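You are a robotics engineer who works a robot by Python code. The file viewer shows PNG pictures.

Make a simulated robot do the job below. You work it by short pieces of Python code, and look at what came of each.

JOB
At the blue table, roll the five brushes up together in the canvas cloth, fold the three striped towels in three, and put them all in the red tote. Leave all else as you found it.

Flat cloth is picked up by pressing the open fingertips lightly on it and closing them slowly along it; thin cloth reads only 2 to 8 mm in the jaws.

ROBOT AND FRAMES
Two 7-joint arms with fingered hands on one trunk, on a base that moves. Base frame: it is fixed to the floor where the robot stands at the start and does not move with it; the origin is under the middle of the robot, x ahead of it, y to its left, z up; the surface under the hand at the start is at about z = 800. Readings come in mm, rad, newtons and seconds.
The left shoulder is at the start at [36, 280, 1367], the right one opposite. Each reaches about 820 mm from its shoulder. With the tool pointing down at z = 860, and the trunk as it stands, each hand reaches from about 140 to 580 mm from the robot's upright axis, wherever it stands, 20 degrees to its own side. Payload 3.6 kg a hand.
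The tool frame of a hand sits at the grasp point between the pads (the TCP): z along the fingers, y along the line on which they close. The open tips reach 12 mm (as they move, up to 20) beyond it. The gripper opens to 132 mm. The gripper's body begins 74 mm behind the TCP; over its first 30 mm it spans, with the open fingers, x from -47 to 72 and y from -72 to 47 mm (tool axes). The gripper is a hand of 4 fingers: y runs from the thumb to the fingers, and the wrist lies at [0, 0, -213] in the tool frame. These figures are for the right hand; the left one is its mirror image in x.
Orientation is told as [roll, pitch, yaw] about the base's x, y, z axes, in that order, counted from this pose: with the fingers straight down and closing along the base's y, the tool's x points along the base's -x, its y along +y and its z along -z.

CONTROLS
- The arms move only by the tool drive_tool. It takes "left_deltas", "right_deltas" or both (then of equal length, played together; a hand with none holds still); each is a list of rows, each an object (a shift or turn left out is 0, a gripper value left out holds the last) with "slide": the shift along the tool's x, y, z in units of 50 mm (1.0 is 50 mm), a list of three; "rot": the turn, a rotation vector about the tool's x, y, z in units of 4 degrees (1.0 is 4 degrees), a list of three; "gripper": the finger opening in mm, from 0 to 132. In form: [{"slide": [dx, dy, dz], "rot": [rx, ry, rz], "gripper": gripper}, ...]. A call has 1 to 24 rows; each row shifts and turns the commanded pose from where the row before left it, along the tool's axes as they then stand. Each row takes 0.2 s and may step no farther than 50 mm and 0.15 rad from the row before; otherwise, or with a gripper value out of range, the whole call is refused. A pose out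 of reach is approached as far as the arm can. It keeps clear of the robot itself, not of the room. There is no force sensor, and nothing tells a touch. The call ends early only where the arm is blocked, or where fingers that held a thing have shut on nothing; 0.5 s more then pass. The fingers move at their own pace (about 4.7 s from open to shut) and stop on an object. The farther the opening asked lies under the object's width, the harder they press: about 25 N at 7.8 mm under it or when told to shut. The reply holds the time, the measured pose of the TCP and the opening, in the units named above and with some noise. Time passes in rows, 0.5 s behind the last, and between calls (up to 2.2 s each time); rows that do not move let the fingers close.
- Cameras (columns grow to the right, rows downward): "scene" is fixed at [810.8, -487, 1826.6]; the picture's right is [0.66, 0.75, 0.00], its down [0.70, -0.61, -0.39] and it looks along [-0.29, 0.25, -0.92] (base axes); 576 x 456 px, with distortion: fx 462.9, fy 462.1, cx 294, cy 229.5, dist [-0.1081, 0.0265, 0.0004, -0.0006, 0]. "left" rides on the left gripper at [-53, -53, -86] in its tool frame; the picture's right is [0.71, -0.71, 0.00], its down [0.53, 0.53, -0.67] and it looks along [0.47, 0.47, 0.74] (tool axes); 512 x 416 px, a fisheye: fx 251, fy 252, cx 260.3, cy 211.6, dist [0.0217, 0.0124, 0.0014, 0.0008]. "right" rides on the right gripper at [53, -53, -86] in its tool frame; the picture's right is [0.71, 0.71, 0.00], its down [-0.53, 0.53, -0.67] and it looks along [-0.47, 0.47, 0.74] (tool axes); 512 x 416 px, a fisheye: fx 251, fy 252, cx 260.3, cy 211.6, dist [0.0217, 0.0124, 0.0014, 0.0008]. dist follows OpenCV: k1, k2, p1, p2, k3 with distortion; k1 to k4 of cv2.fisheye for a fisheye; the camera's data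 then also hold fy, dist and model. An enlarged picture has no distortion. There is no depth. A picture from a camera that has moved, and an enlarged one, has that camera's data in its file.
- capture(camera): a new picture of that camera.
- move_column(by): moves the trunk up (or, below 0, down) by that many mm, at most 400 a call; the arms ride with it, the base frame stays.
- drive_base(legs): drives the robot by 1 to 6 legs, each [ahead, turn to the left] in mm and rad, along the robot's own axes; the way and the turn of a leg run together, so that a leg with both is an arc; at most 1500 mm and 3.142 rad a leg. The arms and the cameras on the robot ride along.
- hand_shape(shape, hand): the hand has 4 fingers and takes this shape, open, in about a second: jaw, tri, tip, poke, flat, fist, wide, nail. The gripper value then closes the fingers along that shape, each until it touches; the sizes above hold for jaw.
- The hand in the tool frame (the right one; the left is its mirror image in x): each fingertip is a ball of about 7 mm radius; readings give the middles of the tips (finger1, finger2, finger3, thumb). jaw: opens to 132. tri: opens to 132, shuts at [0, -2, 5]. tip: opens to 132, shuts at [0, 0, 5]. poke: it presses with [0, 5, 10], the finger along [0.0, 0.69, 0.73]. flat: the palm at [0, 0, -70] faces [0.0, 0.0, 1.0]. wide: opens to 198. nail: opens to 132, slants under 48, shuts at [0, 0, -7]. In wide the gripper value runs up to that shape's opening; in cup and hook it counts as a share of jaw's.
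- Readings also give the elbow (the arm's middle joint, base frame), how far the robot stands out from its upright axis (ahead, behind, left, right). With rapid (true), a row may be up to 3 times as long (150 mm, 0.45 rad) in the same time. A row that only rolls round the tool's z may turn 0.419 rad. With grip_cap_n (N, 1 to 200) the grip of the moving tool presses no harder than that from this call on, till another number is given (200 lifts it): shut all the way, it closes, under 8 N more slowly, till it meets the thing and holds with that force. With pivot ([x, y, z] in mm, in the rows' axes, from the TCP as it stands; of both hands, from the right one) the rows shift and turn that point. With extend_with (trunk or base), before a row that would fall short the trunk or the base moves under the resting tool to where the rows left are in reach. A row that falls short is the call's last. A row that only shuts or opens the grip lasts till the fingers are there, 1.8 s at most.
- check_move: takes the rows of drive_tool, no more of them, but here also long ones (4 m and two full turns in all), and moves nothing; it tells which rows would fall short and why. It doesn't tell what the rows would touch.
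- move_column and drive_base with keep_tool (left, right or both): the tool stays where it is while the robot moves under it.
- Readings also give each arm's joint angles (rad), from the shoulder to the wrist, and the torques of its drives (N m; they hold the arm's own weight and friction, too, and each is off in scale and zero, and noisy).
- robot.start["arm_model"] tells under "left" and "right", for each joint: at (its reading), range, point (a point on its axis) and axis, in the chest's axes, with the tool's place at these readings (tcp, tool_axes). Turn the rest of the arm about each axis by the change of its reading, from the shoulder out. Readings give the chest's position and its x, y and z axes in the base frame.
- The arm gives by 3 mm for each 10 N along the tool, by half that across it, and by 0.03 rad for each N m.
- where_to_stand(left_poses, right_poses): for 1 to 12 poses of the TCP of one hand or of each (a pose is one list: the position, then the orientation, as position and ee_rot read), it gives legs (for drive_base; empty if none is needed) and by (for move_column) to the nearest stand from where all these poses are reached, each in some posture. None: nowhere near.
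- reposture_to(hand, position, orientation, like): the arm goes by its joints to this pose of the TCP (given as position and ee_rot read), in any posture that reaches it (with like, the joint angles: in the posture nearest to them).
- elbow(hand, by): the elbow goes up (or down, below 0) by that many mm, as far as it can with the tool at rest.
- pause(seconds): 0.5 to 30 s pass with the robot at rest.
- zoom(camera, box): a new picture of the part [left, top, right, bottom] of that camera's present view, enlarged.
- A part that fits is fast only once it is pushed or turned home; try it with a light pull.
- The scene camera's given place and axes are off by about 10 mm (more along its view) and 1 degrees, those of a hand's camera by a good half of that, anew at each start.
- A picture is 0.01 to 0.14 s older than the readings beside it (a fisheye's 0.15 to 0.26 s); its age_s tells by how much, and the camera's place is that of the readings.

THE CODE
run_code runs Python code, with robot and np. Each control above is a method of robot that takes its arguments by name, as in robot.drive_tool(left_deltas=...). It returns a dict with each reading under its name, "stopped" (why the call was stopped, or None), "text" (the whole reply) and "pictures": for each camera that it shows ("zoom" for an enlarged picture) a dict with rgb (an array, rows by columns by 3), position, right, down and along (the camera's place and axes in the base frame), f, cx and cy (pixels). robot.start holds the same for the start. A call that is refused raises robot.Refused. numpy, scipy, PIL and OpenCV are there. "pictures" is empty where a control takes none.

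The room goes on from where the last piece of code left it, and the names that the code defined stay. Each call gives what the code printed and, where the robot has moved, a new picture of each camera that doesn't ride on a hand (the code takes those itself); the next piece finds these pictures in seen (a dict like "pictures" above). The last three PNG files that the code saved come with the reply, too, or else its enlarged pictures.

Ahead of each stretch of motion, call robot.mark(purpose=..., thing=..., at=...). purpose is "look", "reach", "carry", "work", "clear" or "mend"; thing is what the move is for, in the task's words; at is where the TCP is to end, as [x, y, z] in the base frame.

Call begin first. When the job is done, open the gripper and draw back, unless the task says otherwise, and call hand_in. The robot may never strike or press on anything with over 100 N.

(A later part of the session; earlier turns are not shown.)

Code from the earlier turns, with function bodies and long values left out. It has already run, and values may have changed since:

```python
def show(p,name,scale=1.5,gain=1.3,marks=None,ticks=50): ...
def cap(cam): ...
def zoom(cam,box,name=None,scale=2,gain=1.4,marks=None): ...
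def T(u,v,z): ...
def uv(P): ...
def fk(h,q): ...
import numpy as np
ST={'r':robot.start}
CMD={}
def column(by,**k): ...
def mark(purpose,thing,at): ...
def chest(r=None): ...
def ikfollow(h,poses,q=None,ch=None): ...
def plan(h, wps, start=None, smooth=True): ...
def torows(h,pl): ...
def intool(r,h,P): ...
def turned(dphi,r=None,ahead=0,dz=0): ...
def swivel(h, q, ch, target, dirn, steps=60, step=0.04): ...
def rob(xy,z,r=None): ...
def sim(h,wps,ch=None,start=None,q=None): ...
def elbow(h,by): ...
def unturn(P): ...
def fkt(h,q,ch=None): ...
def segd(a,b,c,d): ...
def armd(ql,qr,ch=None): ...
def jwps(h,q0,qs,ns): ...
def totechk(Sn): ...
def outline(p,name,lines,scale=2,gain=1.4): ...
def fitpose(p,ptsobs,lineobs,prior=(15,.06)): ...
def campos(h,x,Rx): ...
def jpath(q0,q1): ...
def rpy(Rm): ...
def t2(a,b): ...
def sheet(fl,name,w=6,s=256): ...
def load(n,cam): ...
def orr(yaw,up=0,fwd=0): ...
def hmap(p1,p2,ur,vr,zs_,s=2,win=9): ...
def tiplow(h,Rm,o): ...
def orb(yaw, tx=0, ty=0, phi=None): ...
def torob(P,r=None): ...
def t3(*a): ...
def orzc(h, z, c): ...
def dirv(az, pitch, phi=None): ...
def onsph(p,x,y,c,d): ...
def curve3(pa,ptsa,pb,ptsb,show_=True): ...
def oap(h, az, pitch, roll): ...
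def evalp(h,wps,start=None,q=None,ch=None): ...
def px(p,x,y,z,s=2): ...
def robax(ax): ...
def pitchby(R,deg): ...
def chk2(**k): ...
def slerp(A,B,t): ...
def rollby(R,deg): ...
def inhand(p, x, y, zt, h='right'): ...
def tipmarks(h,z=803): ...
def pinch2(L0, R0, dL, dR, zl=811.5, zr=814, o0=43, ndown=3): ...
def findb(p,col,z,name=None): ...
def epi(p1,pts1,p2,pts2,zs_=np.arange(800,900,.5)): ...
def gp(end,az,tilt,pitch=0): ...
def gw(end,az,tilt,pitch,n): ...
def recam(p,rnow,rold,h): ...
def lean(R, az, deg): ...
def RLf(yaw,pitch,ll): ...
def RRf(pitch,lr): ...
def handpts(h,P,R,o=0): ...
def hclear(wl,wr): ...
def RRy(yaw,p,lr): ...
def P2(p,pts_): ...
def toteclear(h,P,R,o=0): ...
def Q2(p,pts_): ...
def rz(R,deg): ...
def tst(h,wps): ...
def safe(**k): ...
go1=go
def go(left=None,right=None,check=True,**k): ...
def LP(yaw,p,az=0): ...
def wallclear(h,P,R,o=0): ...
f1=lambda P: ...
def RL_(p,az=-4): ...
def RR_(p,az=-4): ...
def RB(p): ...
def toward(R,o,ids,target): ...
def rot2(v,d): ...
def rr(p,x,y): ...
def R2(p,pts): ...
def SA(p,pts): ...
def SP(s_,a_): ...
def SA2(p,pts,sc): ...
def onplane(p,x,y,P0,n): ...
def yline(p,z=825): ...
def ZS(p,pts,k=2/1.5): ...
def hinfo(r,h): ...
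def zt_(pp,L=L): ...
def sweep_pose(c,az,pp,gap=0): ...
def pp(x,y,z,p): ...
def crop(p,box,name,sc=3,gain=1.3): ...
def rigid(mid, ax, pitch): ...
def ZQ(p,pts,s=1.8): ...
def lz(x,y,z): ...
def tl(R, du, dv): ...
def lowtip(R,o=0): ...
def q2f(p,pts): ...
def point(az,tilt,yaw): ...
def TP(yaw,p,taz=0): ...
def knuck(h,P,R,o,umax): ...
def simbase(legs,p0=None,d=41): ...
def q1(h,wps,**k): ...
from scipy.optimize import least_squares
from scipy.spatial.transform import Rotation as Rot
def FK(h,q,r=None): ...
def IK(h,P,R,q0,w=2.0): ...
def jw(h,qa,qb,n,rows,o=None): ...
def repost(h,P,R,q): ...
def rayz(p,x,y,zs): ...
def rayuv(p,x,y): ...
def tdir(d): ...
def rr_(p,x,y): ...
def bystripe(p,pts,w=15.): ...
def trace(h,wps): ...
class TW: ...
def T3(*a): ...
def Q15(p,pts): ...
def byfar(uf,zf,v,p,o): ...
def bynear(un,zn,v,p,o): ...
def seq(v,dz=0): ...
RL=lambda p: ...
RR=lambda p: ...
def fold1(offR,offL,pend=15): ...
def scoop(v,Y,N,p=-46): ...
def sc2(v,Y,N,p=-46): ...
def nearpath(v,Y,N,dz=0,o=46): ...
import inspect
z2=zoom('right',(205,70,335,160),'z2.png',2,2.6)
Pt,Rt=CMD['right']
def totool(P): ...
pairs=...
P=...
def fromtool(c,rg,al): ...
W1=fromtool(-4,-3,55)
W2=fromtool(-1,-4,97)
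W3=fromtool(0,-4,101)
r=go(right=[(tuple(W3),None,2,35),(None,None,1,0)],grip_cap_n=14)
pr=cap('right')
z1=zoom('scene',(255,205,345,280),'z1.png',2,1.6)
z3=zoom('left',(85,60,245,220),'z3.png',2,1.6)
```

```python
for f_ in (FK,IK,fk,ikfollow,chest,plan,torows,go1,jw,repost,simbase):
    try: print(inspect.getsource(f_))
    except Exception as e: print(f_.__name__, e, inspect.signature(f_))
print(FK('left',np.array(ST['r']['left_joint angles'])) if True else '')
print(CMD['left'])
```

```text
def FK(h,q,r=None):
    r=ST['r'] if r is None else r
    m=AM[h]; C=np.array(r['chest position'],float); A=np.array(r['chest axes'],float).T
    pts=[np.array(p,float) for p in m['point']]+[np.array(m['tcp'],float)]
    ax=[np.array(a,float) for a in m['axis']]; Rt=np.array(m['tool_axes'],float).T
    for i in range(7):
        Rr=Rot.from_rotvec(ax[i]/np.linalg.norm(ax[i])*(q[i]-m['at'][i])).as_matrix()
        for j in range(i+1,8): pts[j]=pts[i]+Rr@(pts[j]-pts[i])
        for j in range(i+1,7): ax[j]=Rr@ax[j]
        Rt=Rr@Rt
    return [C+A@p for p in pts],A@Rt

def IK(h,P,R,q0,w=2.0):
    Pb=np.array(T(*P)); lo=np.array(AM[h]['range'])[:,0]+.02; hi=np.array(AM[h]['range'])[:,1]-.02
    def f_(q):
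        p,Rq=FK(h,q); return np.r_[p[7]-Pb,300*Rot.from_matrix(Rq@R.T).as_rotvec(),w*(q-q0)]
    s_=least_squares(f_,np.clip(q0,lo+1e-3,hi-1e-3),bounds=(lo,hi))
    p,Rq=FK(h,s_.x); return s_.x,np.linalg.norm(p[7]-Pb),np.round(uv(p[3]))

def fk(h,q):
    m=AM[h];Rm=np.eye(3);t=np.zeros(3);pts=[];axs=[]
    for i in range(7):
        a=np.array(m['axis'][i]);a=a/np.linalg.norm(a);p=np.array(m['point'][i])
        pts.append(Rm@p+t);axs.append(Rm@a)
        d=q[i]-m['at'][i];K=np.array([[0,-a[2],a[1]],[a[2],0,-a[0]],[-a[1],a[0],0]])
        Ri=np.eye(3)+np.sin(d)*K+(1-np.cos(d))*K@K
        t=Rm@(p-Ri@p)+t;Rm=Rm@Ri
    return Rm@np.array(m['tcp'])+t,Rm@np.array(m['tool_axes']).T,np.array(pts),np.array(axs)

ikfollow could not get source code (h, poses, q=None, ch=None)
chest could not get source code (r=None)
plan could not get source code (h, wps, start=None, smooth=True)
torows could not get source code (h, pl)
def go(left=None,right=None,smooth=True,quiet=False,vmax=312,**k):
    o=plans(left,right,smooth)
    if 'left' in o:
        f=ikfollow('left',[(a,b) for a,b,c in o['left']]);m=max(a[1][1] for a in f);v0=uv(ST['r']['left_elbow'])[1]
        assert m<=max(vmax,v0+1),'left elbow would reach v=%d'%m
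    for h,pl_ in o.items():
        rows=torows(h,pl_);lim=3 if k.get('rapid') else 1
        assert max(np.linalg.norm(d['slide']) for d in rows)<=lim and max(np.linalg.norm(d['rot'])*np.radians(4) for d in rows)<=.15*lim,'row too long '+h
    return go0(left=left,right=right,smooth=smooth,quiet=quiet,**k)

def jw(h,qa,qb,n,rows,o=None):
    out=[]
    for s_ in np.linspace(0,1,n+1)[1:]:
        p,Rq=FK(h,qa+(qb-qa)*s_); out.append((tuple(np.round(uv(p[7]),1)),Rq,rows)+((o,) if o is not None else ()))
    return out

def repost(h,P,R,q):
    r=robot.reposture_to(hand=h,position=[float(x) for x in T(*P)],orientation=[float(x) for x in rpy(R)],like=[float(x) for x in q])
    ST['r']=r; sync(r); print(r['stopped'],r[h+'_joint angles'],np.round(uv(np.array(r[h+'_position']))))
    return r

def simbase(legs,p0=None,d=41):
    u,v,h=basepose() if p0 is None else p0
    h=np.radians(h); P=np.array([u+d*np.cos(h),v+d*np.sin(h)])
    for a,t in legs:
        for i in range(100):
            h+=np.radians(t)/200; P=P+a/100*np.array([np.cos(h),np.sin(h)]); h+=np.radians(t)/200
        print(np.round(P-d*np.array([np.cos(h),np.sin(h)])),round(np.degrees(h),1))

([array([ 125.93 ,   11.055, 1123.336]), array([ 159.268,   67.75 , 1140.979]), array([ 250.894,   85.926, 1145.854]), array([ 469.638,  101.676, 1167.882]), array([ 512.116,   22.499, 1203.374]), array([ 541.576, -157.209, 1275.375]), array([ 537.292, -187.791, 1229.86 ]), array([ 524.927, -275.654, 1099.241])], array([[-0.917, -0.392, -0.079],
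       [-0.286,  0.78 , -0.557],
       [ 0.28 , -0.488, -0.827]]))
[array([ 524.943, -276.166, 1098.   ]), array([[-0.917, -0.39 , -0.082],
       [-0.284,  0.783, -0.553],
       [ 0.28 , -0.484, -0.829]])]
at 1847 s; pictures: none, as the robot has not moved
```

```python
from scipy.interpolate import PchipInterpolator as PC
q0=np.array(ST['r']['left_joint angles'])
DZ=170
Rc=TP(225,-42,0)
qn,e_,el=IK('left',(600,-66,1175-DZ),Rc,np.array([1.28,.44,-.73,1.91,.78,-2.0,.46]))
print('normal curtain',np.round(qn,2),e_,el)
qf,e_,el=IK('left',(600,-66,1175-DZ),Rc,np.array([1.3,.6,-.9,1.8,.9-np.pi,1.7,.4-np.pi]))
print('flipped curtain',np.round(qf,2),e_,el)
def loop(N,P_keys,s_keys,qend,s0=0.45):
    Pk=PC(s_keys,np.array(P_keys,float))
    q5=PC([0,s0,1],[q0[4],0.0,qend[4]]); q6=PC([0,s0*.5,s0,(1+s0)/2,1],[q0[5],-0.55,0.0,0.65,qend[5]]); q7=PC([0,s0,1],[q0[6],-2.6,qend[6]])
    q3=PC([0,1],[q0[2],qend[2]])
    q=q0.copy(); out=[];Qs=[]
    for s_ in np.linspace(0,1,N+1)[1:]:
        Pb=np.array(T(*Pk(s_)))
        def f_(x):
            p,_=FK('left',np.r_[x,q5(s_),q6(s_),q7(s_)]); return np.r_[p[7]-Pb,100*(x[2]-q3(s_))]
        x=least_squares(f_,q[:4]).x; q=np.r_[x,q5(s_),q6(s_),q7(s_)]
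        p,Rq=FK('left',q); out.append((tuple(Pk(s_)),Rq,1)); Qs.append((q.copy(),uv(p[3]),uv(p[5])))
    return out,Qs
wl,Qs=loop(36,[(572,-157,1098),(590,-200,1060),(600,-150,1030),(600,-66,1005)],[0,.4,.7,1],qf)
prev=CMD['left'][1]
for w,(q,el,wr_) in zip(wl,Qs):
    zt=tdir(w[1][:,2]); st=np.degrees(np.linalg.norm(Rot.from_matrix(prev.T@w[1]).as_rotvec())); prev=w[1]
    print(np.round(w[0]),'az %.0f dip %.0f step %.1f'%(np.degrees(np.arctan2(zt[1],zt[0])),np.degrees(np.arcsin(-zt[2])),st),np.round(q,2),np.round(el))
```

```text
normal curtain [ 1.16  0.56 -0.79  2.05  0.63 -1.89  0.46] 0.004325047675250686 [ 424.  194. 1041.]
flipped curtain [ 1.26  0.66 -0.92  2.06 -2.4   1.79 -2.56] 0.006595819261624562 [ 429.  210. 1079.]
[ 573. -164. 1095.] az -76 dip 52 step 7.9 [ 1.5   0.75 -0.89  1.7   1.7  -1.26 -2.88] [ 433.  212. 1160.]
[ 575. -170. 1093.] az -71 dip 46 step 7.2 [ 1.45  0.77 -0.89  1.79  1.59 -1.14 -2.85] [ 429.  224. 1150.]
[ 576. -176. 1090.] az -67 dip 41 step 6.7 [ 1.41  0.79 -0.89  1.87  1.48 -1.04 -2.83] [ 425.  234. 1138.]
[ 578. -180. 1088.] az -65 dip 35 step 6.2 [ 1.35  0.81 -0.89  1.93  1.37 -0.93 -2.8 ] [ 420.  242. 1124.]
[ 579. -185. 1085.] az -64 dip 29 step 5.9 [ 1.29  0.81 -0.89  1.97  1.26 -0.83 -2.78] [ 416.  248. 1108.]
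[ 580. -188. 1082.] az -64 dip 24 step 5.6 [ 1.24  0.81 -0.89  2.    1.15 -0.73 -2.75] [ 411.  253. 1092.]
[ 581. -191. 1080.] az -63 dip 19 step 5.3 [ 1.18  0.8  -0.89  2.02  1.04 -0.64 -2.73] [ 406.  256. 1075.]
[ 583. -194. 1077.] az -63 dip 14 step 5.0 [ 1.12  0.79 -0.9   2.03  0.93 -0.56 -2.71] [ 401.  258. 1059.]
[ 584. -196. 1075.] az -63 dip 9 step 4.7 [ 1.07  0.78 -0.9   2.02  0.82 -0.48 -2.69] [ 396.  258. 1043.]
[ 585. -197. 1072.] az -63 dip 5 step 4.5 [ 1.03  0.76 -0.9   2.02  0.71 -0.41 -2.67] [ 391.  256. 1028.]
[ 586. -198. 1069.] az -63 dip 2 step 4.4 [ 0.99  0.74 -0.9   2.    0.59 -0.34 -2.65] [ 386.  255. 1015.]
[ 587. -199. 1066.] az -63 dip -2 step 4.4 [ 0.95  0.72 -0.9   1.98  0.48 -0.27 -2.64] [ 382.  252. 1003.]
[ 588. -200. 1064.] az -63 dip -5 step 4.6 [ 0.92  0.7  -0.9   1.96  0.37 -0.21 -2.63] [378. 250. 993.]
[ 590. -200. 1061.] az -64 dip -7 step 4.9 [ 0.9   0.68 -0.9   1.93  0.25 -0.14 -2.61] [374. 247. 986.]
[ 591. -200. 1058.] az -65 dip -9 step 5.4 [ 0.88  0.67 -0.9   1.9   0.14 -0.08 -2.61] [372. 246. 980.]
[ 592. -198. 1056.] az -66 dip -10 step 6.1 [ 0.88  0.67 -0.9   1.87  0.02 -0.01 -2.6 ] [371. 245. 978.]
[ 593. -195. 1053.] az -68 dip -11 step 6.8 [ 0.88  0.68 -0.9   1.84 -0.09  0.05 -2.6 ] [370. 247. 978.]
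[ 594. -192. 1050.] az -70 dip -10 step 7.4 [ 0.88  0.69 -0.91  1.82 -0.21  0.11 -2.59] [371. 250. 982.]
[ 595. -187. 1047.] az -72 dip -9 step 7.9 [ 0.89  0.71 -0.91  1.79 -0.33  0.18 -2.59] [372. 254. 987.]
[ 597. -182. 1044.] az -74 dip -7 step 8.4 [ 0.91  0.73 -0.91  1.77 -0.44  0.23 -2.59] [373. 258. 995.]
[ 598. -176. 1041.] az -76 dip -4 step 8.8 [ 0.93  0.75 -0.91  1.76 -0.56  0.29 -2.58] [ 375.  263. 1005.]
[ 599. -170. 1039.] az -78 dip -0 step 9.1 [ 0.96  0.78 -0.91  1.75 -0.68  0.36 -2.58] [ 378.  268. 1015.]
[ 599. -163. 1036.] az -79 dip 4 step 9.4 [ 0.99  0.81 -0.91  1.74 -0.8   0.42 -2.58] [ 380.  272. 1027.]
[ 600. -157. 1033.] az -80 dip 9 step 9.7 [ 1.03  0.83 -0.91  1.74 -0.92  0.49 -2.58] [ 383.  275. 1039.]
[ 600. -151. 1031.] az -80 dip 15 step 9.9 [ 1.07  0.85 -0.91  1.74 -1.04  0.56 -2.57] [ 386.  277. 1052.]
[ 600. -145. 1028.] az -80 dip 21 step 10.1 [ 1.11  0.87 -0.91  1.75 -1.16  0.64 -2.57] [ 389.  278. 1064.]
[ 600. -139. 1026.] az -79 dip 27 step 10.3 [ 1.15  0.88 -0.91  1.76 -1.28  0.73 -2.57] [ 393.  277. 1077.]
[ 600. -132. 1023.] az -76 dip 34 step 10.4 [ 1.19  0.88 -0.91  1.78 -1.41  0.82 -2.57] [ 397.  275. 1088.]
[ 600. -125. 1021.] az -72 dip 40 step 10.5 [ 1.23  0.88 -0.92  1.81 -1.53  0.92 -2.57] [ 401.  271. 1098.]
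[ 600. -117. 1018.] az -66 dip 46 step 10.3 [ 1.26  0.87 -0.92  1.84 -1.65  1.03 -2.57] [ 405.  266. 1106.]
[ 600. -110. 1016.] az -57 dip 50 step 10.1 [ 1.29  0.86 -0.92  1.88 -1.78  1.15 -2.56] [ 409.  260. 1110.]
[ 600. -101. 1014.] az -46 dip 53 step 9.6 [ 1.3   0.83 -0.92  1.93 -1.9   1.27 -2.56] [ 414.  253. 1112.]
[ 600.  -93. 1011.] az -33 dip 54 step 9.0 [ 1.31  0.8  -0.92  1.97 -2.02  1.39 -2.56] [ 418.  244. 1109.]
[ 600.  -84. 1009.] az -21 dip 53 step 8.2 [ 1.3   0.76 -0.92  2.01 -2.15  1.52 -2.56] [ 422.  234. 1103.]
[ 600.  -75. 1007.] az -10 dip 51 step 7.6 [ 1.28  0.71 -0.92  2.04 -2.28  1.66 -2.56] [ 426.  223. 1093.]
[ 600.  -66. 1005.] az -0 dip 48 step 7.2 [ 1.26  0.66 -0.92  2.06 -2.4   1.79 -2.56] [ 429.  210. 1079.]
at 1847 s; pictures: none, as the robot has not moved
```

```python
def chkraw(h,wps):
    pl_=plan(h,[(w[0],w[1],1) for w in wps],smooth=False)
    t_=robot.check_move(**{h+'_deltas':torows(h,pl_)})['text']
    return [l for l in t_.split('\n') if 'short' in l or 'reach' in l][:2]
sub=wl[1::2]
print(chkraw('left',sub))
later=[((536,-66,1074-DZ),TP(225,-42,0)),((468,-66,1007-DZ),TP(225,-42,0)),((432,-66,958-DZ),TP(225,-34,0)),((424,-66,910-DZ),TP(225,-22,0)),((450,-66,866-DZ),TP(225,-6,0)),((495,-66,832-DZ),TP(225,15,0))]
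print(chkraw('left',sub+later))
Q,E,e=evalp('left',[(w[0],w[1],1) for w in wl])
print(np.round(Q[::3],2),np.round(E[::3]),e)
q=qf
for P_,R_ in later+[((520,-58,831-DZ),TP(225,8,0)),((530,-40,826-DZ),TP(225,0,0))]:
    q,e_,el=IK('left',P_,R_,q); print(P_,np.round(q,2),round(e_,1),el)
```

```text
['every row is in reach']
['every row is in reach']
[[ 1.5   0.74 -0.89  1.7   1.69 -1.26 -2.88]
 [ 1.34  0.8  -0.87  1.93  1.37 -0.94 -2.81]
 [ 1.15  0.78 -0.85  2.02  1.05 -0.68 -2.77]
 [ 0.97  0.71 -0.82  2.01  0.79 -0.46 -2.81]
 [ 0.87  0.65 -0.82  1.96  0.63 -0.24 -2.93]
 [ 0.87  0.67 -0.9   1.87  0.42 -0.01 -3.  ]
 [ 0.95  0.74 -0.99  1.79  0.13  0.17 -3.  ]
 [ 1.09  0.85 -1.1   1.75 -0.18  0.29 -3.  ]
 [ 1.31  0.96 -1.28  1.75 -0.46  0.38 -3.  ]
 [ 1.68  1.02 -1.61  1.79 -0.76  0.4  -2.95]
 [ 2.13  0.92 -2.06  1.89 -1.17  0.34 -2.68]
 [ 2.5   0.61 -2.44  2.   -1.88  0.31 -1.9 ]] [[ 433.  212. 1159.]
 [ 421.  241. 1120.]
 [ 405.  253. 1064.]
 [ 386.  249. 1008.]
 [ 371.  242.  975.]
 [ 370.  245.  977.]
 [ 378.  259. 1004.]
 [ 387.  275. 1052.]
 [ 395.  283. 1121.]
 [ 396.  269. 1212.]
 [ 379.  213. 1316.]
 [ 343.  103. 1391.]] 0.030549993665611504
(536, -66, 904) [ 1.06  0.63 -1.12  2.24 -2.65  1.81 -2.39] 0.0 [ 404.  219. 1015.]
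(468, -66, 837) [ 1.01  0.61 -1.41  2.34 -2.84  1.84 -2.16] 0.0 [393. 215. 990.]
(432, -66, 788) [ 0.92  0.58 -1.46  2.31 -2.82  1.79 -2.14] 0.0 [377. 216. 964.]
(424, -66, 740) [ 0.87  0.59 -1.42  2.18 -2.65  1.64 -2.22] 0.0 [366. 222. 953.]
(450, -66, 696) [ 0.87  0.56 -1.31  1.87 -2.32  1.47 -2.48] 0.0 [368. 214. 951.]
(495, -66, 662) [ 0.91  0.38 -1.17  1.26 -1.95  1.5  -2.94] 0.0 [383. 157. 944.]
(520, -58, 661) [ 0.91  0.41 -1.18  1.3  -2.04  1.43 -2.93] 0.0 [384. 166. 948.]
(530, -40, 656) [ 0.87  0.49 -1.2   1.42 -2.17  1.36 -2.86] 0.0 [374. 191. 946.]
at 1847 s; pictures: scene
```

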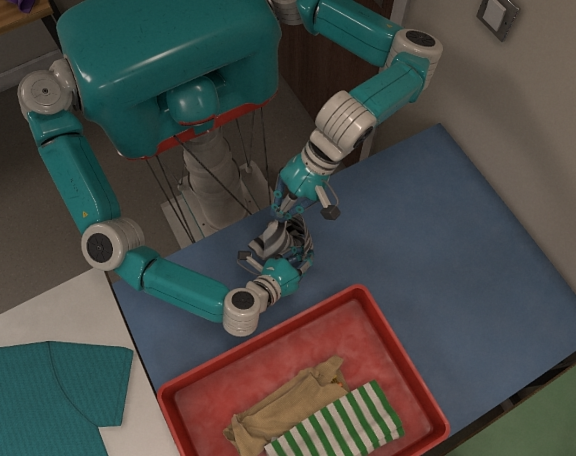

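```python
N=48
wl,Qs=loop(N,[(572,-157,1098),(590,-200,1060),(600,-150,1030),(600,-66,1005)],[0,.4,.7,1],qf)
eL=TP(225,-42,0).T@(np.array(T(0,-1,0))-np.array(T(0,0,0))); eR=TP(315,-42,0).T@(np.array(T(0,1,0))-np.array(T(0,0,0)))
Pr0=uv(CMD['right'][0]); Rr0=CMD['right'][1].copy(); Rr1=TP(315,-42,0)
Prk=PC([0,.2,.42,.7,1],np.array([Pr0,(614,-190,900),(622,-255,895),(610,-285,918),(600,-268,1005)],float))
fr=PC([0,.2,.42,.7,1],[0,.1,.3,.62,1])
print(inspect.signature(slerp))
def sl(Ra,Rb,t): return Ra@Rot.from_rotvec(Rot.from_matrix(Ra.T@Rb).as_rotvec()*t).as_matrix()
wr=[(tuple(Prk(s_)),sl(Rr0,Rr1,float(fr(s_))),1) for s_ in np.linspace(0,1,N+1)[1:]]
hc=hclear([(w[0],w[1]) for w in wl],[(w[0],w[1]) for w in wr])
for i in list(range(0,N,3))+[N-1]:
    a,b=np.array(wl[i][0]),np.array(wr[i][0]); d=b-a; dn=d/np.linalg.norm(d)
    el_=tdir(wl[i][1]@eL); er_=tdir(wr[i][1]@eR)
    print(i,'dist %.0f'%np.linalg.norm(d),'eL',np.round(el_,2),'angL %.0f angR %.0f'%(np.degrees(np.arccos(el_@dn)),np.degrees(np.arccos(-er_@dn))),'fR',np.round(tdir(wr[i][1][:,2]),2),'clear',hc[i])
print(chkraw('right',wr[3::4]))
print(max(np.degrees(np.linalg.norm(Rot.from_matrix(wl[i][1].T@wl[i+1][1]).as_rotvec())) for i in range(N-1)))
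```

```text
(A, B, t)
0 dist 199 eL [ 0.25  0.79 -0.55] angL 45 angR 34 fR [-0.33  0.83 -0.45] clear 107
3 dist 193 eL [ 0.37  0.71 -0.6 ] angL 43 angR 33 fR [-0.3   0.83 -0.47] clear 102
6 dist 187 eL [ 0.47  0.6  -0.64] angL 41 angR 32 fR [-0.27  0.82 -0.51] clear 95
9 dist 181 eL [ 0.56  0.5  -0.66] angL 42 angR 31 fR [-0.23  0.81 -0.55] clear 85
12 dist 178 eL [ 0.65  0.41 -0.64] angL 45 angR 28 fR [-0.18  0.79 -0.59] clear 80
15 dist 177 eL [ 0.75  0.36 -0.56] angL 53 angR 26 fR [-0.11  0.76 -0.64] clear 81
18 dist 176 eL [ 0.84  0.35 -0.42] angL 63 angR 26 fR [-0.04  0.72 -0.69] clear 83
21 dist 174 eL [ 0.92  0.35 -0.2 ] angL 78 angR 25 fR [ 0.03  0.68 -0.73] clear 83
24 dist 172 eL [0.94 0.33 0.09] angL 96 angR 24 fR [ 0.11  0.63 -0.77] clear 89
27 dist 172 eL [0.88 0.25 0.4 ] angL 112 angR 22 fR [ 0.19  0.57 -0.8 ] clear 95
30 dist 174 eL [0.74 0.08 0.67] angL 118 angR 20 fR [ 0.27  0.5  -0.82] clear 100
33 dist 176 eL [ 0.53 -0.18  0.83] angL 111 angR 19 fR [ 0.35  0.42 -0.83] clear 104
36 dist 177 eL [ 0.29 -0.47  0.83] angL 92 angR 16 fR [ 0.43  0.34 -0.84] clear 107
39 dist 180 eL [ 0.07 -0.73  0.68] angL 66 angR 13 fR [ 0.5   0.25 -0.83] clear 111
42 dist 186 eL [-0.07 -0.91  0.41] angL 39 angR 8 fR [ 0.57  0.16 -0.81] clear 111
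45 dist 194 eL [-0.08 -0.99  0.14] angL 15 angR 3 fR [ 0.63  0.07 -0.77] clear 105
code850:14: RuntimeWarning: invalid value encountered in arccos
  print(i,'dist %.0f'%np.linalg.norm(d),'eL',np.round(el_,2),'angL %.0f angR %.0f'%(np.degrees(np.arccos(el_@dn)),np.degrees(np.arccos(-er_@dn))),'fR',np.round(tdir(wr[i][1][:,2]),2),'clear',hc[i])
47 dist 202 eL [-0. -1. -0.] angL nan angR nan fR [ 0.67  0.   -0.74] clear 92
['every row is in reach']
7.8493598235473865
at 1847 s; pictures: scene
```

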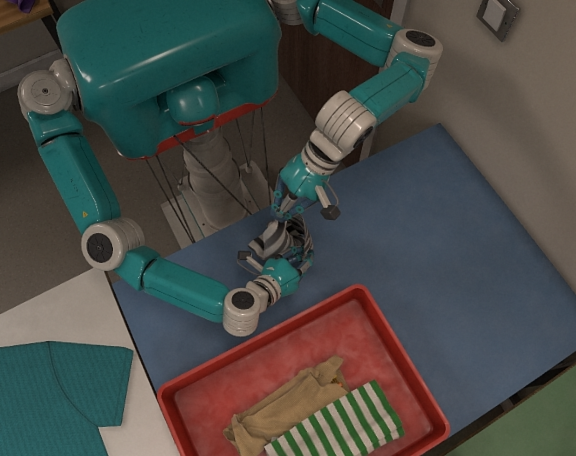

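```python
mark('carry','black striped towel',(572,-157,1268))
r=column(170)
print(uv(CMD['left'][0]),uv(CMD['right'][0]))
up=lambda W:[((w[0][0],w[0][1],w[0][2]+DZ),w[1],1) for w in W]
WL,WR=up(wl),up(wr)
mark('work','black striped towel',(600,-66,1175))
r=go(left=WL[:24],right=WR[:24],smooth=False)
pr=cap('right'); show(pr,'r.png',1.5,1.5)
z1=zoom('scene',(200,120,400,300),'z1.png',2,1.5)
```

```text
t 1849.8 stopped None base [  90.2 -179.5    0.4] chest [  97. -177. 1292.] out [630.0, 250.0, 420.0, 350.0]
  left [ 572.8 -157.7 1266.1] err [0. 0. 0.] 0.000 open 0.0 elbow [ 437.  170. 1287.] q [ 1.36  0.54 -0.62  1.54  1.59 -1.6  -2.91]
  right [ 599.8 -123.1 1069.1] err [0. 0. 0.] 0.000 open 0.0 elbow [ 407. -420. 1153.] q [ 1.03  0.08 -0.34  0.8   1.57 -1.55 -0.62]
[ 572.821 -157.673 1266.1  ] [ 599.82  -123.068 1069.1  ]
t 1855.3 stopped None base [  90.2 -179.5    0.4] chest [  95. -177. 1292.] out [560.0, 250.0, 500.0, 440.0]
  left [ 593.7 -191.5 1220.2] err [-0.6  0.2  0.3] 0.007 open 0.0 elbow [ 369.  251. 1165.] q [ 0.9   0.7  -0.96  1.79  0.13  0.13 -2.9 ]
  right [ 620.  -266.9 1068.8] err [-0.3  0.6  1.3] 0.008 open 0.0 elbow [ 372. -546. 1120.] q [ 0.8   0.44 -0.38  1.51  1.25 -1.51 -0.28]
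at 1856 s; pictures: scene, r.png, z1.png
```

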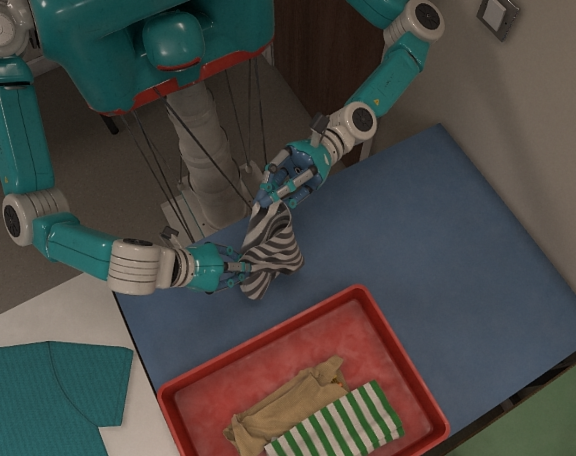

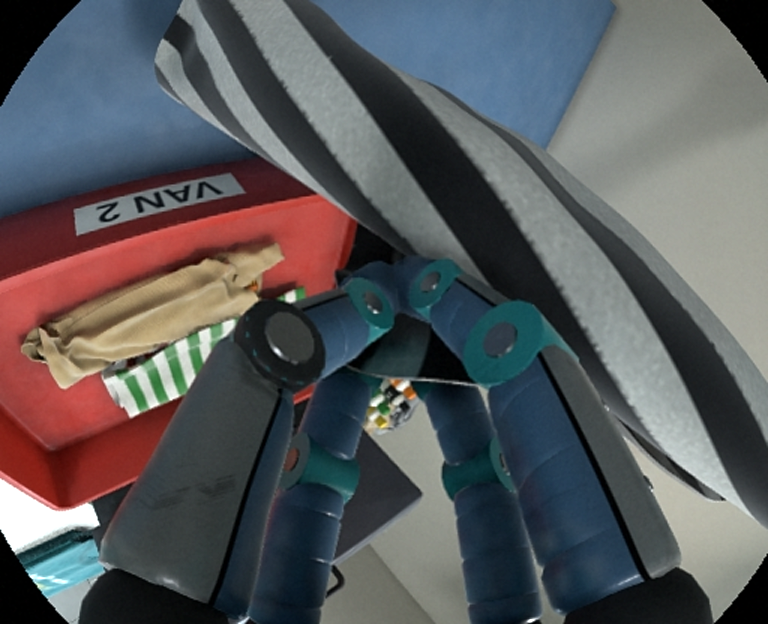

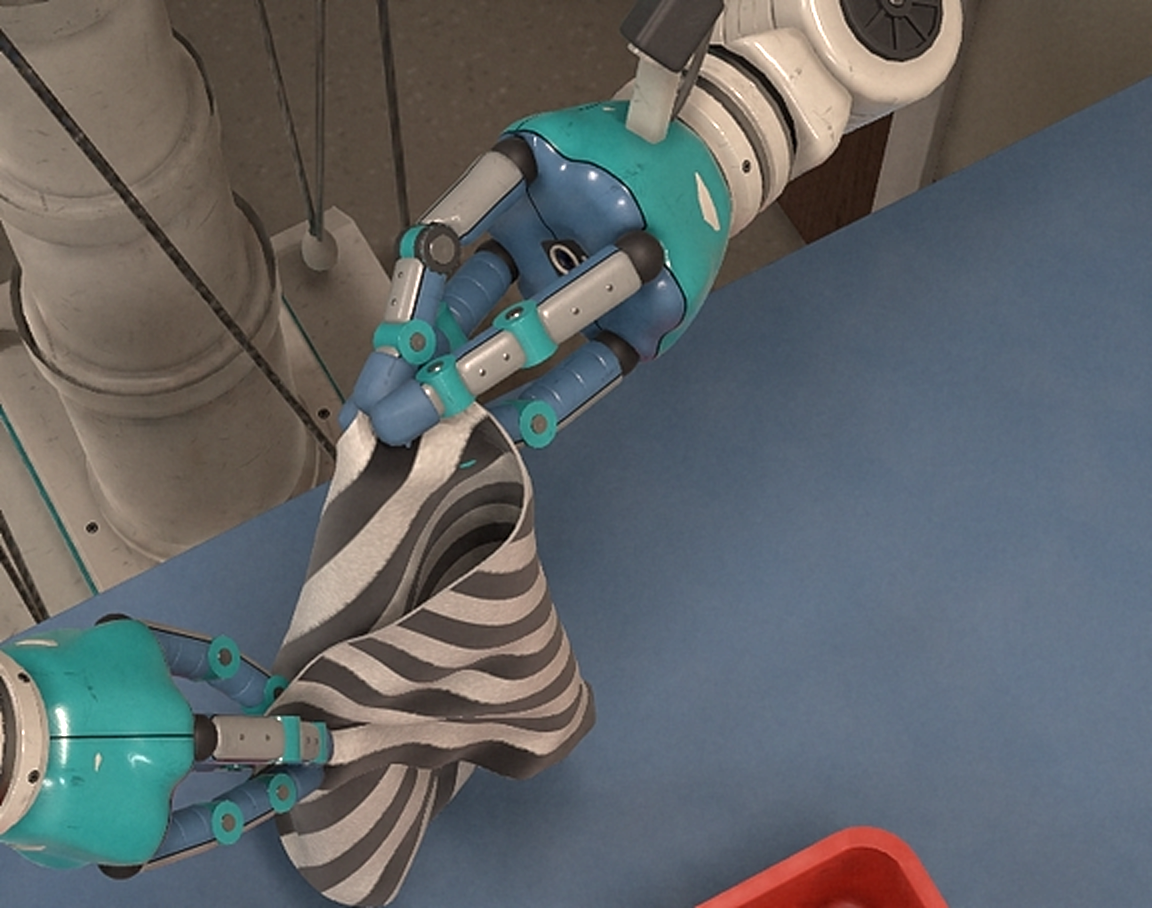

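```python
r=go(left=WL[24:],right=WR[24:],smooth=False)
robot.pause(seconds=0.8)
pr=cap('right'); show(pr,'r.png',1.5,1.5)
pl=cap('left'); show(pl,'l.png',1.5,1.5)
z1=zoom('scene',(200,120,400,300),'z1.png',2,1.5)
```

```text
t 1863.3 stopped None base [  90.2 -179.5    0.4] chest [  95. -177. 1293.] out [530.0, 250.0, 440.0, 420.0]
  left [ 600.1  -64.8 1176.6] err [0.1 1.2 1.6] 0.008 open 0.0 elbow [ 402.  198. 1444.] q [ 1.91  0.82 -1.73  2.05 -2.08  1.21 -2.14]
  right [ 599.  -268.1 1176.5] err [-1.  -0.1  1.5] 0.008 open 0.0 elbow [ 424. -526. 1207.] q [ 1.13  0.5  -0.78  2.01  0.58 -1.91  0.44]
at 1865 s; pictures: scene, r.png, l.png, z1.png
```

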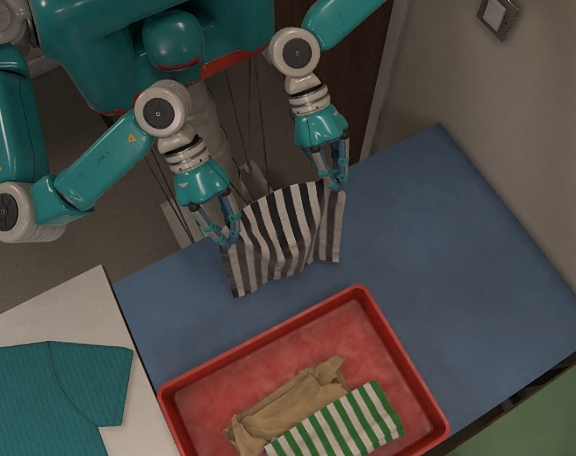

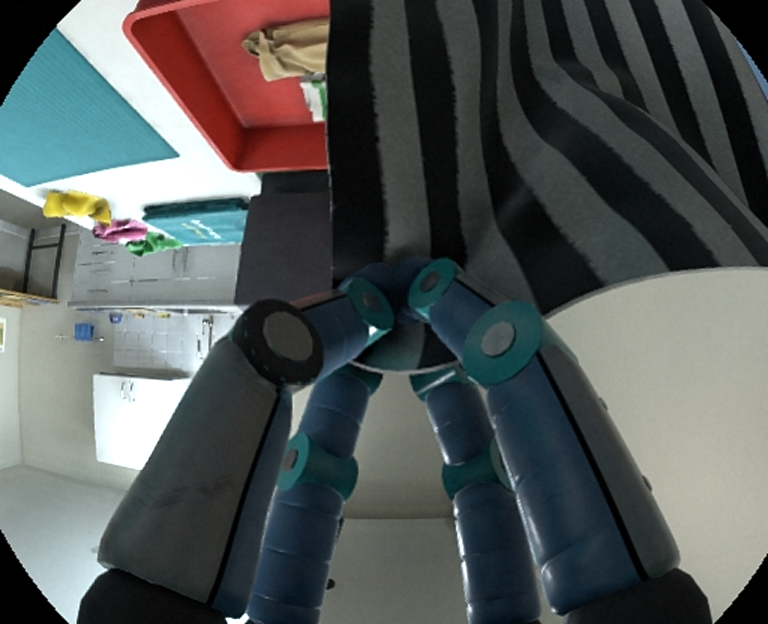

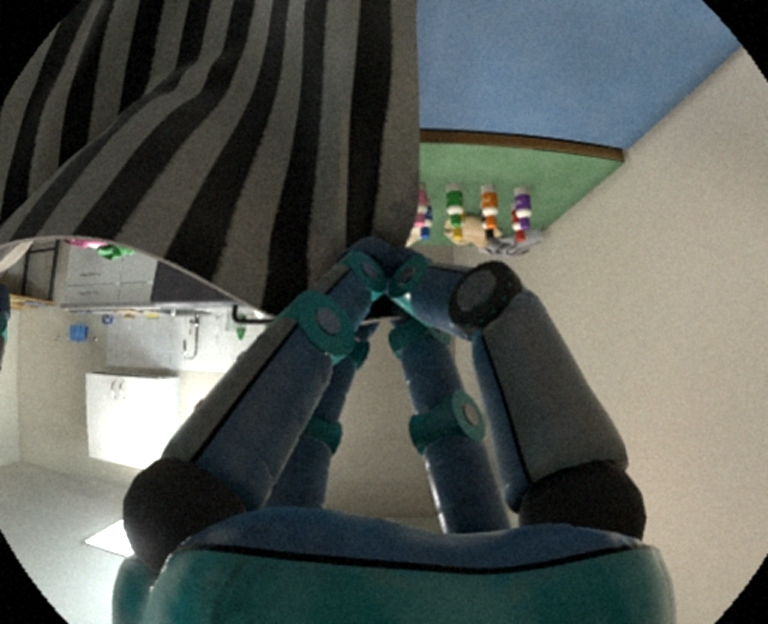

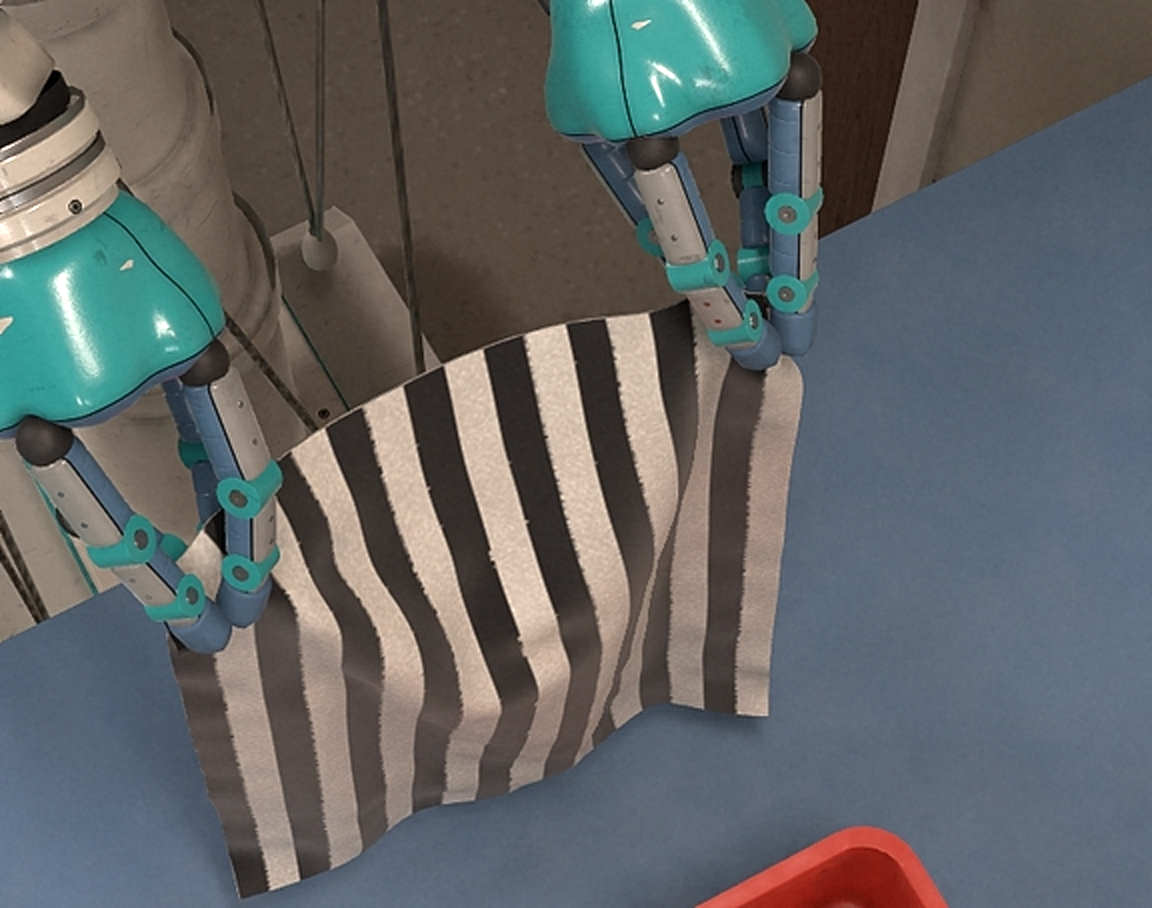

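```python
for xy in ((240,897),(768,715),(500,795)):
    o_,d_=rr_(z1,*xy)
    print(xy,[np.round(o_+d_*(z-o_[2])/d_[2]).tolist() for z in (860,840,820,801)])
mark('work','black striped towel',(600,-66,1170))
r=go(left=[((600,-66,1170),None,3)],right=[((600,-283,1170),None,3)])
robot.pause(seconds=0.5)
z1=zoom('scene',(200,150,380,310),'z1.png',2,1.5)
pr=cap('right'); show(pr,'r.png',1.5,1.8)
pl=cap('left'); show(pl,'l.png',1.5,1.8)
```

```text
(240, 897) [[601.0, -301.0, 860.0], [595.0, -301.0, 840.0], [589.0, -301.0, 820.0], [584.0, -301.0, 801.0]]
(768, 715) [[640.0, -58.0, 860.0], [635.0, -53.0, 840.0], [630.0, -48.0, 820.0], [625.0, -43.0, 801.0]]
(500, 795) [[615.0, -180.0, 860.0], [609.0, -178.0, 840.0], [604.0, -176.0, 820.0], [599.0, -173.0, 801.0]]
t 1866.2 stopped None base [  90.2 -179.5    0.4] chest [  96. -177. 1292.] out [530.0, 250.0, 440.0, 440.0]
  left [ 599.7  -65.1 1171. ] err [-0.3  0.9  1. ] 0.008 open 0.0 elbow [ 403.  197. 1441.] q [ 1.9   0.82 -1.73  2.05 -2.09  1.21 -2.13]
  right [ 599.7 -282.9 1171.2] err [-0.3  0.1  1.2] 0.010 open 0.0 elbow [ 422. -551. 1223.] q [ 1.15  0.59 -0.84  2.04  0.65 -1.84  0.5 ]
at 1867 s; pictures: scene, z1.png, r.png, l.png
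```

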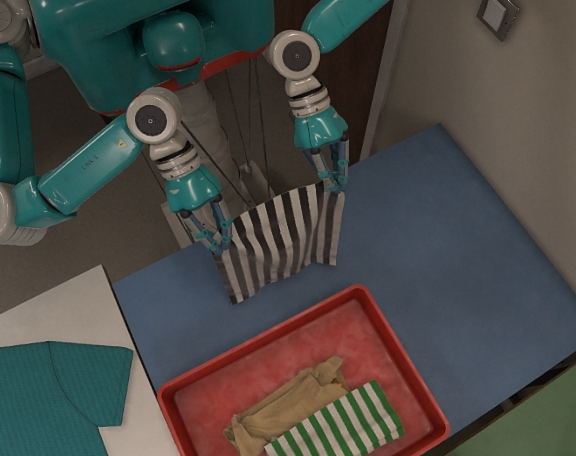

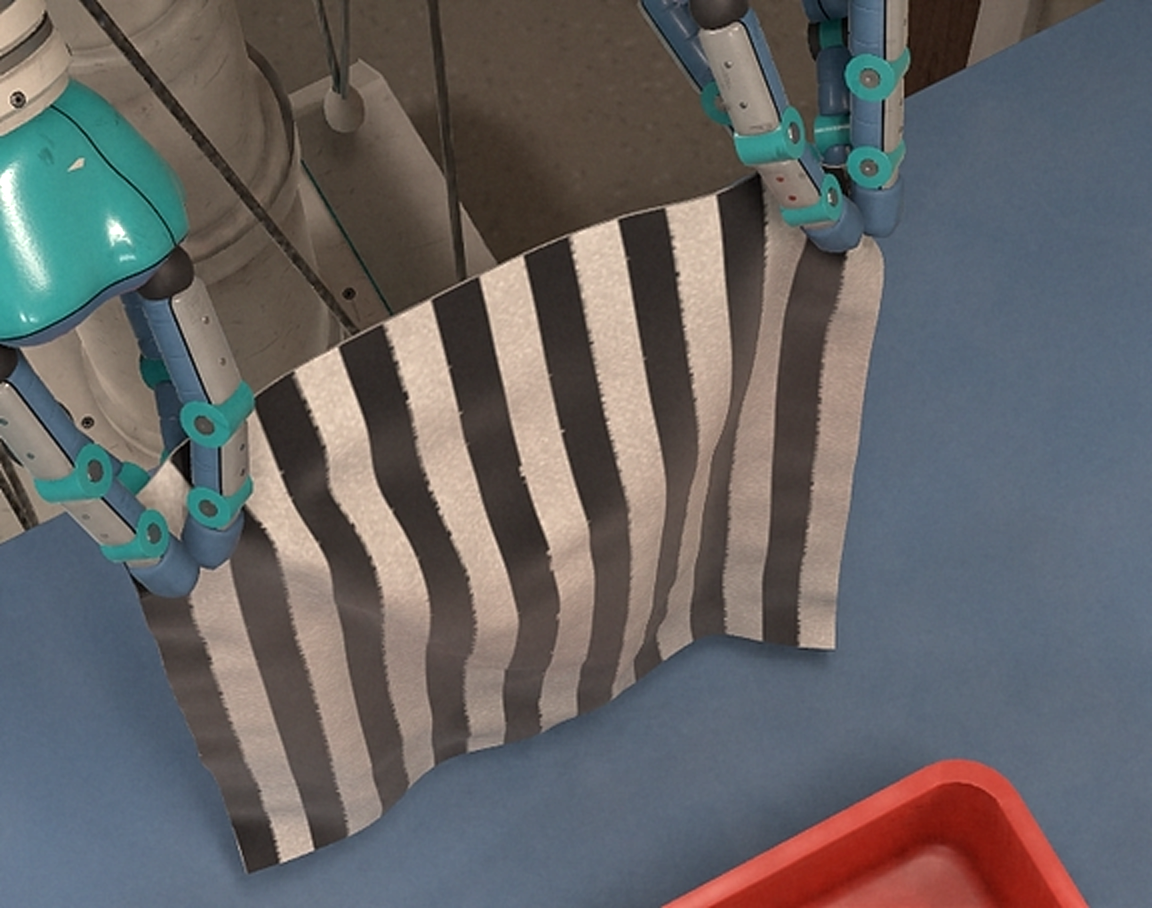

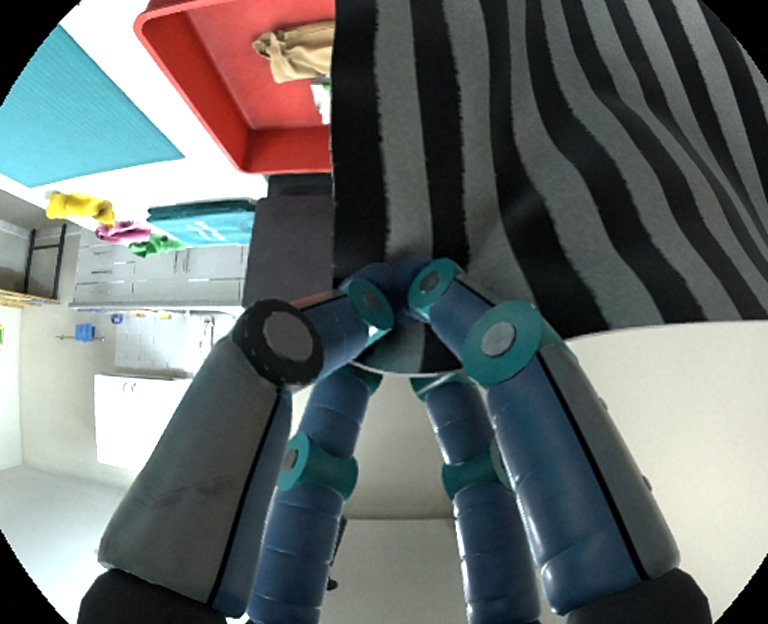

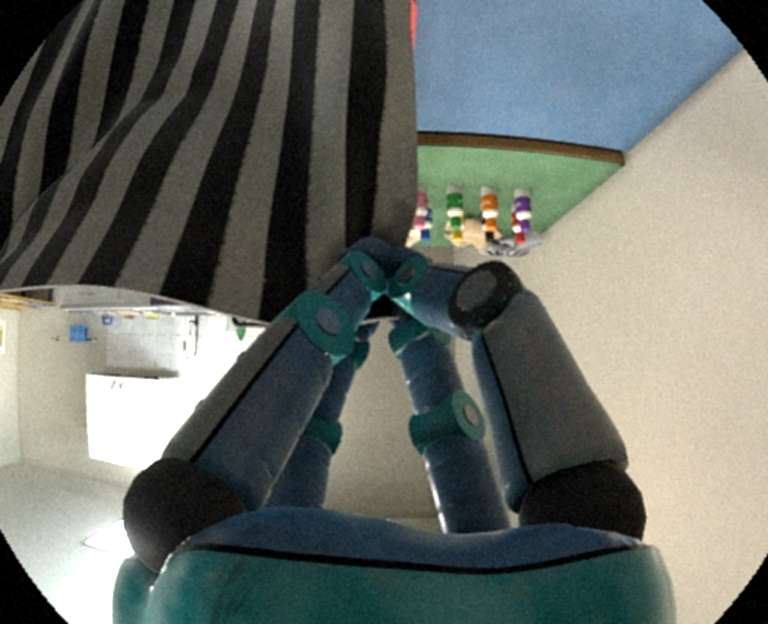

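```python
path=[(642,1168,4),(618,1141,3),(580,1104,3),(546,1070,3)]
wl=[((u_,-66,z_),TP(225,-42,0),n) for u_,z_,n in path]; wr=[((u_,-283,z_),TP(315,-42,0),n) for u_,z_,n in path]
tst('left',wl); tst('right',wr)
mark('work','black striped towel',(546,-66,1070))
r=go(left=wl,right=wr)
z1=zoom('scene',(200,170,380,320),'z1.png',2,1.5)
pr=cap('right'); show(pr,'r.png',1.5,1.8)
pl=cap('left'); show(pl,'l.png',1.5,1.8)
```

```text
left q [ 1.72  0.7  -1.83  2.18 -2.39  1.31 -1.84] elbow vmax 194 zmin 1377 rob [ 341.  358. 1377.] err 0.0 ['every row is in reach']
right q [ 0.95  0.58 -1.04  2.18  0.42 -1.81  0.63] elbow vmax -545 zmin 1160 rob [ 298. -386. 1160.] err 0.0 ['every row is in reach']
t 1870.1 stopped None base [  90.2 -179.5    0.4] chest [  96. -177. 1292.] out [470.0, 250.0, 430.0, 450.0]
  left [ 545.3  -64.9 1070.5] err [-0.7  1.1  0.5] 0.006 open 0.0 elbow [ 428.  183. 1377.] q [ 1.71  0.7  -1.82  2.2  -2.4   1.33 -1.84]
  right [ 545.1 -282.6 1070.7] err [-0.9  0.4  0.7] 0.011 open 0.0 elbow [ 389. -564. 1157.] q [ 0.94  0.58 -1.03  2.19  0.41 -1.82  0.62]
at 1871 s; pictures: scene, z1.png, r.png, l.png
```

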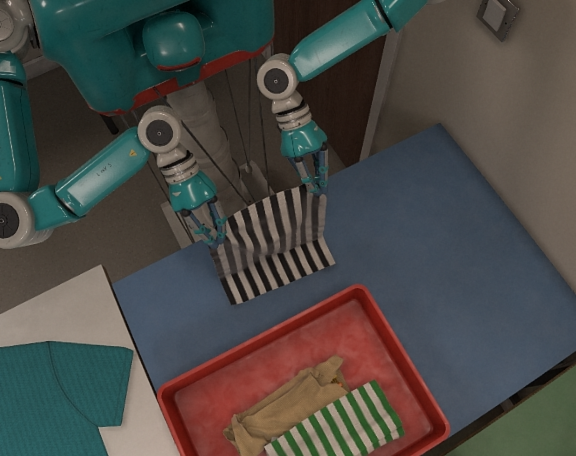

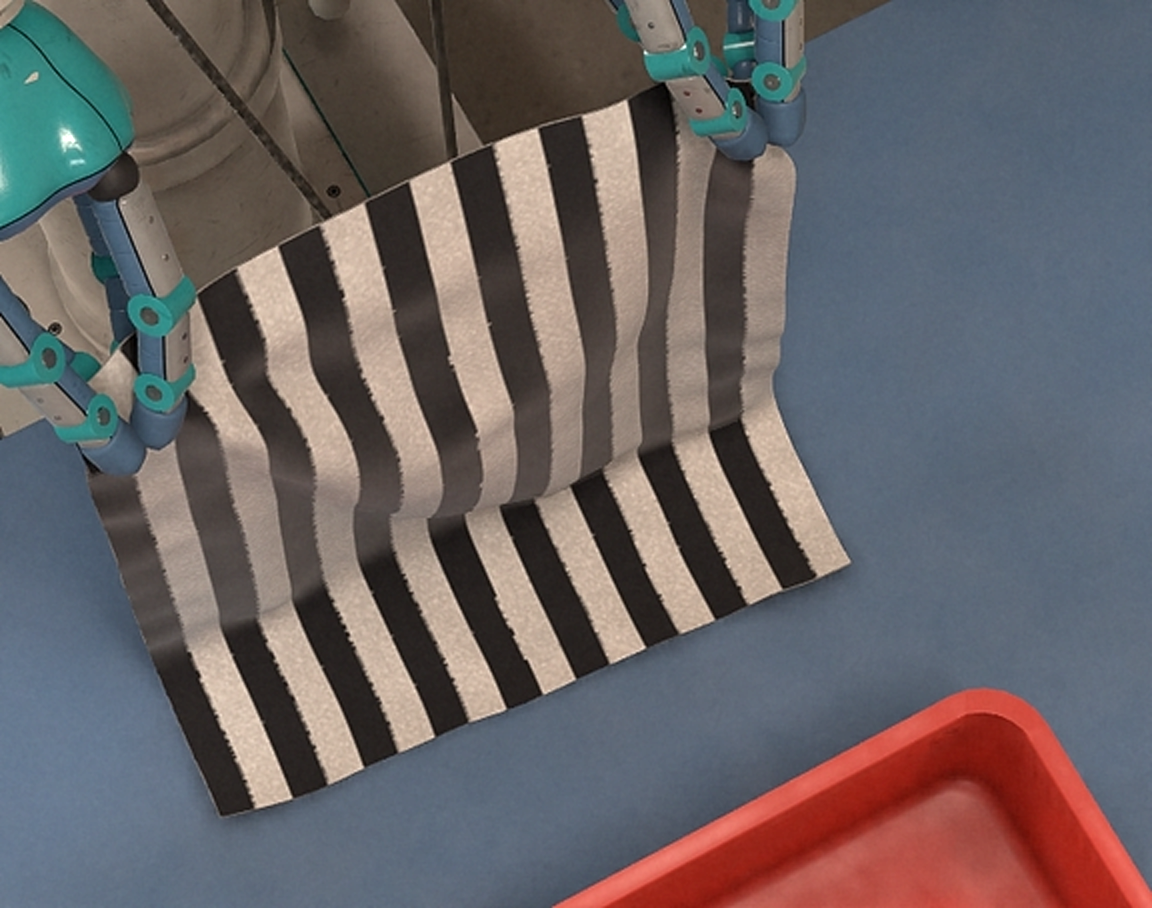

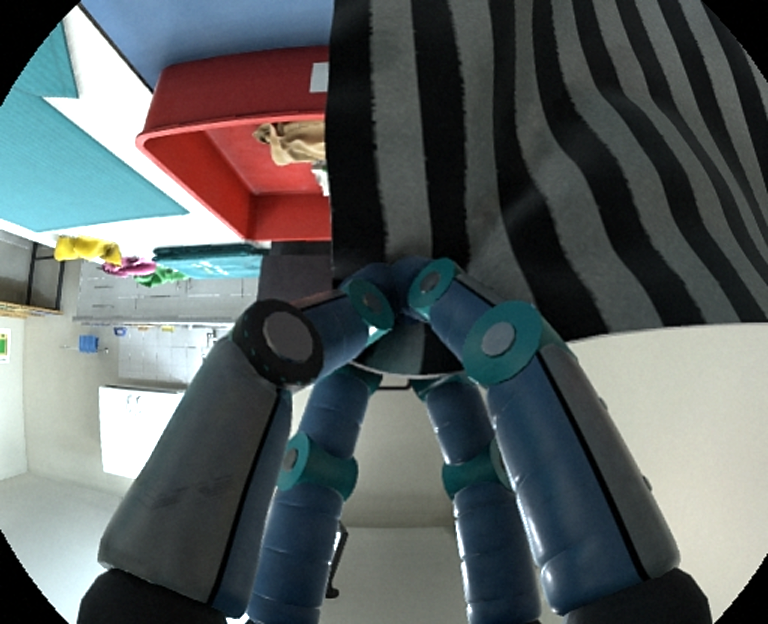

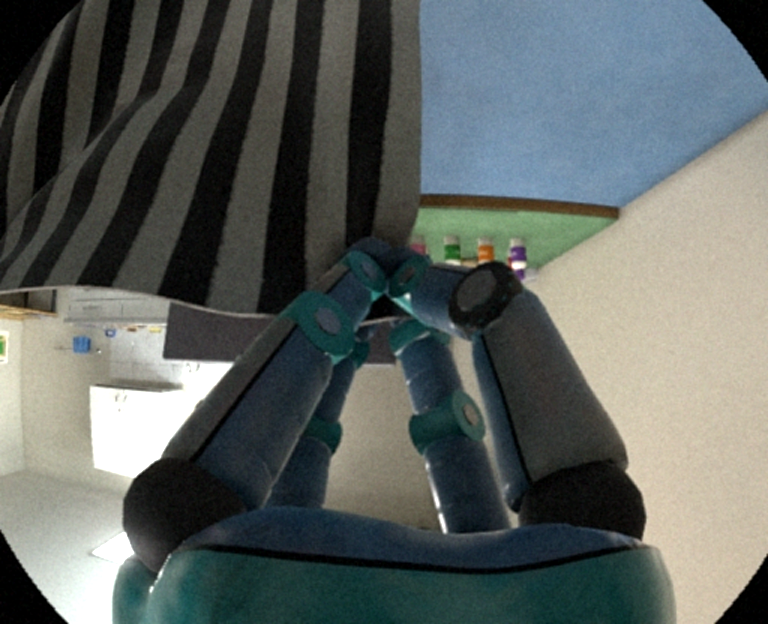

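```python
print(Q2(z1,[(221,816,803),(850,562,803),(540,695,803),(160,680,803),(775,400,803)]))
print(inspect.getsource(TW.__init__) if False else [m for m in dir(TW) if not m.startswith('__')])
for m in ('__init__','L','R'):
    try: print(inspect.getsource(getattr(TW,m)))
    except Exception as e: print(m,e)
z2=zoom('scene',(215,270,275,315),'z2.png',2,1.6)
z3=zoom('scene',(290,235,350,280),'z3.png',2,1.6)
```

```text
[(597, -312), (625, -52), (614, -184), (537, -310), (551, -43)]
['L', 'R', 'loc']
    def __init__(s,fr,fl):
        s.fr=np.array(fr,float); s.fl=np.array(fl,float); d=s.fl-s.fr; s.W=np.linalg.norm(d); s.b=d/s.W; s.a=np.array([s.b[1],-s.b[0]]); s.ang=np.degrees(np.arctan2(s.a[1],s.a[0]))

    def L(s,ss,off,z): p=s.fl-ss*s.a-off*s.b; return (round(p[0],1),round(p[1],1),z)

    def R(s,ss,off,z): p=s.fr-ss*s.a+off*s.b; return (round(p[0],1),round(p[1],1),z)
at 1871 s; pictures: z2.png, z3.png
```

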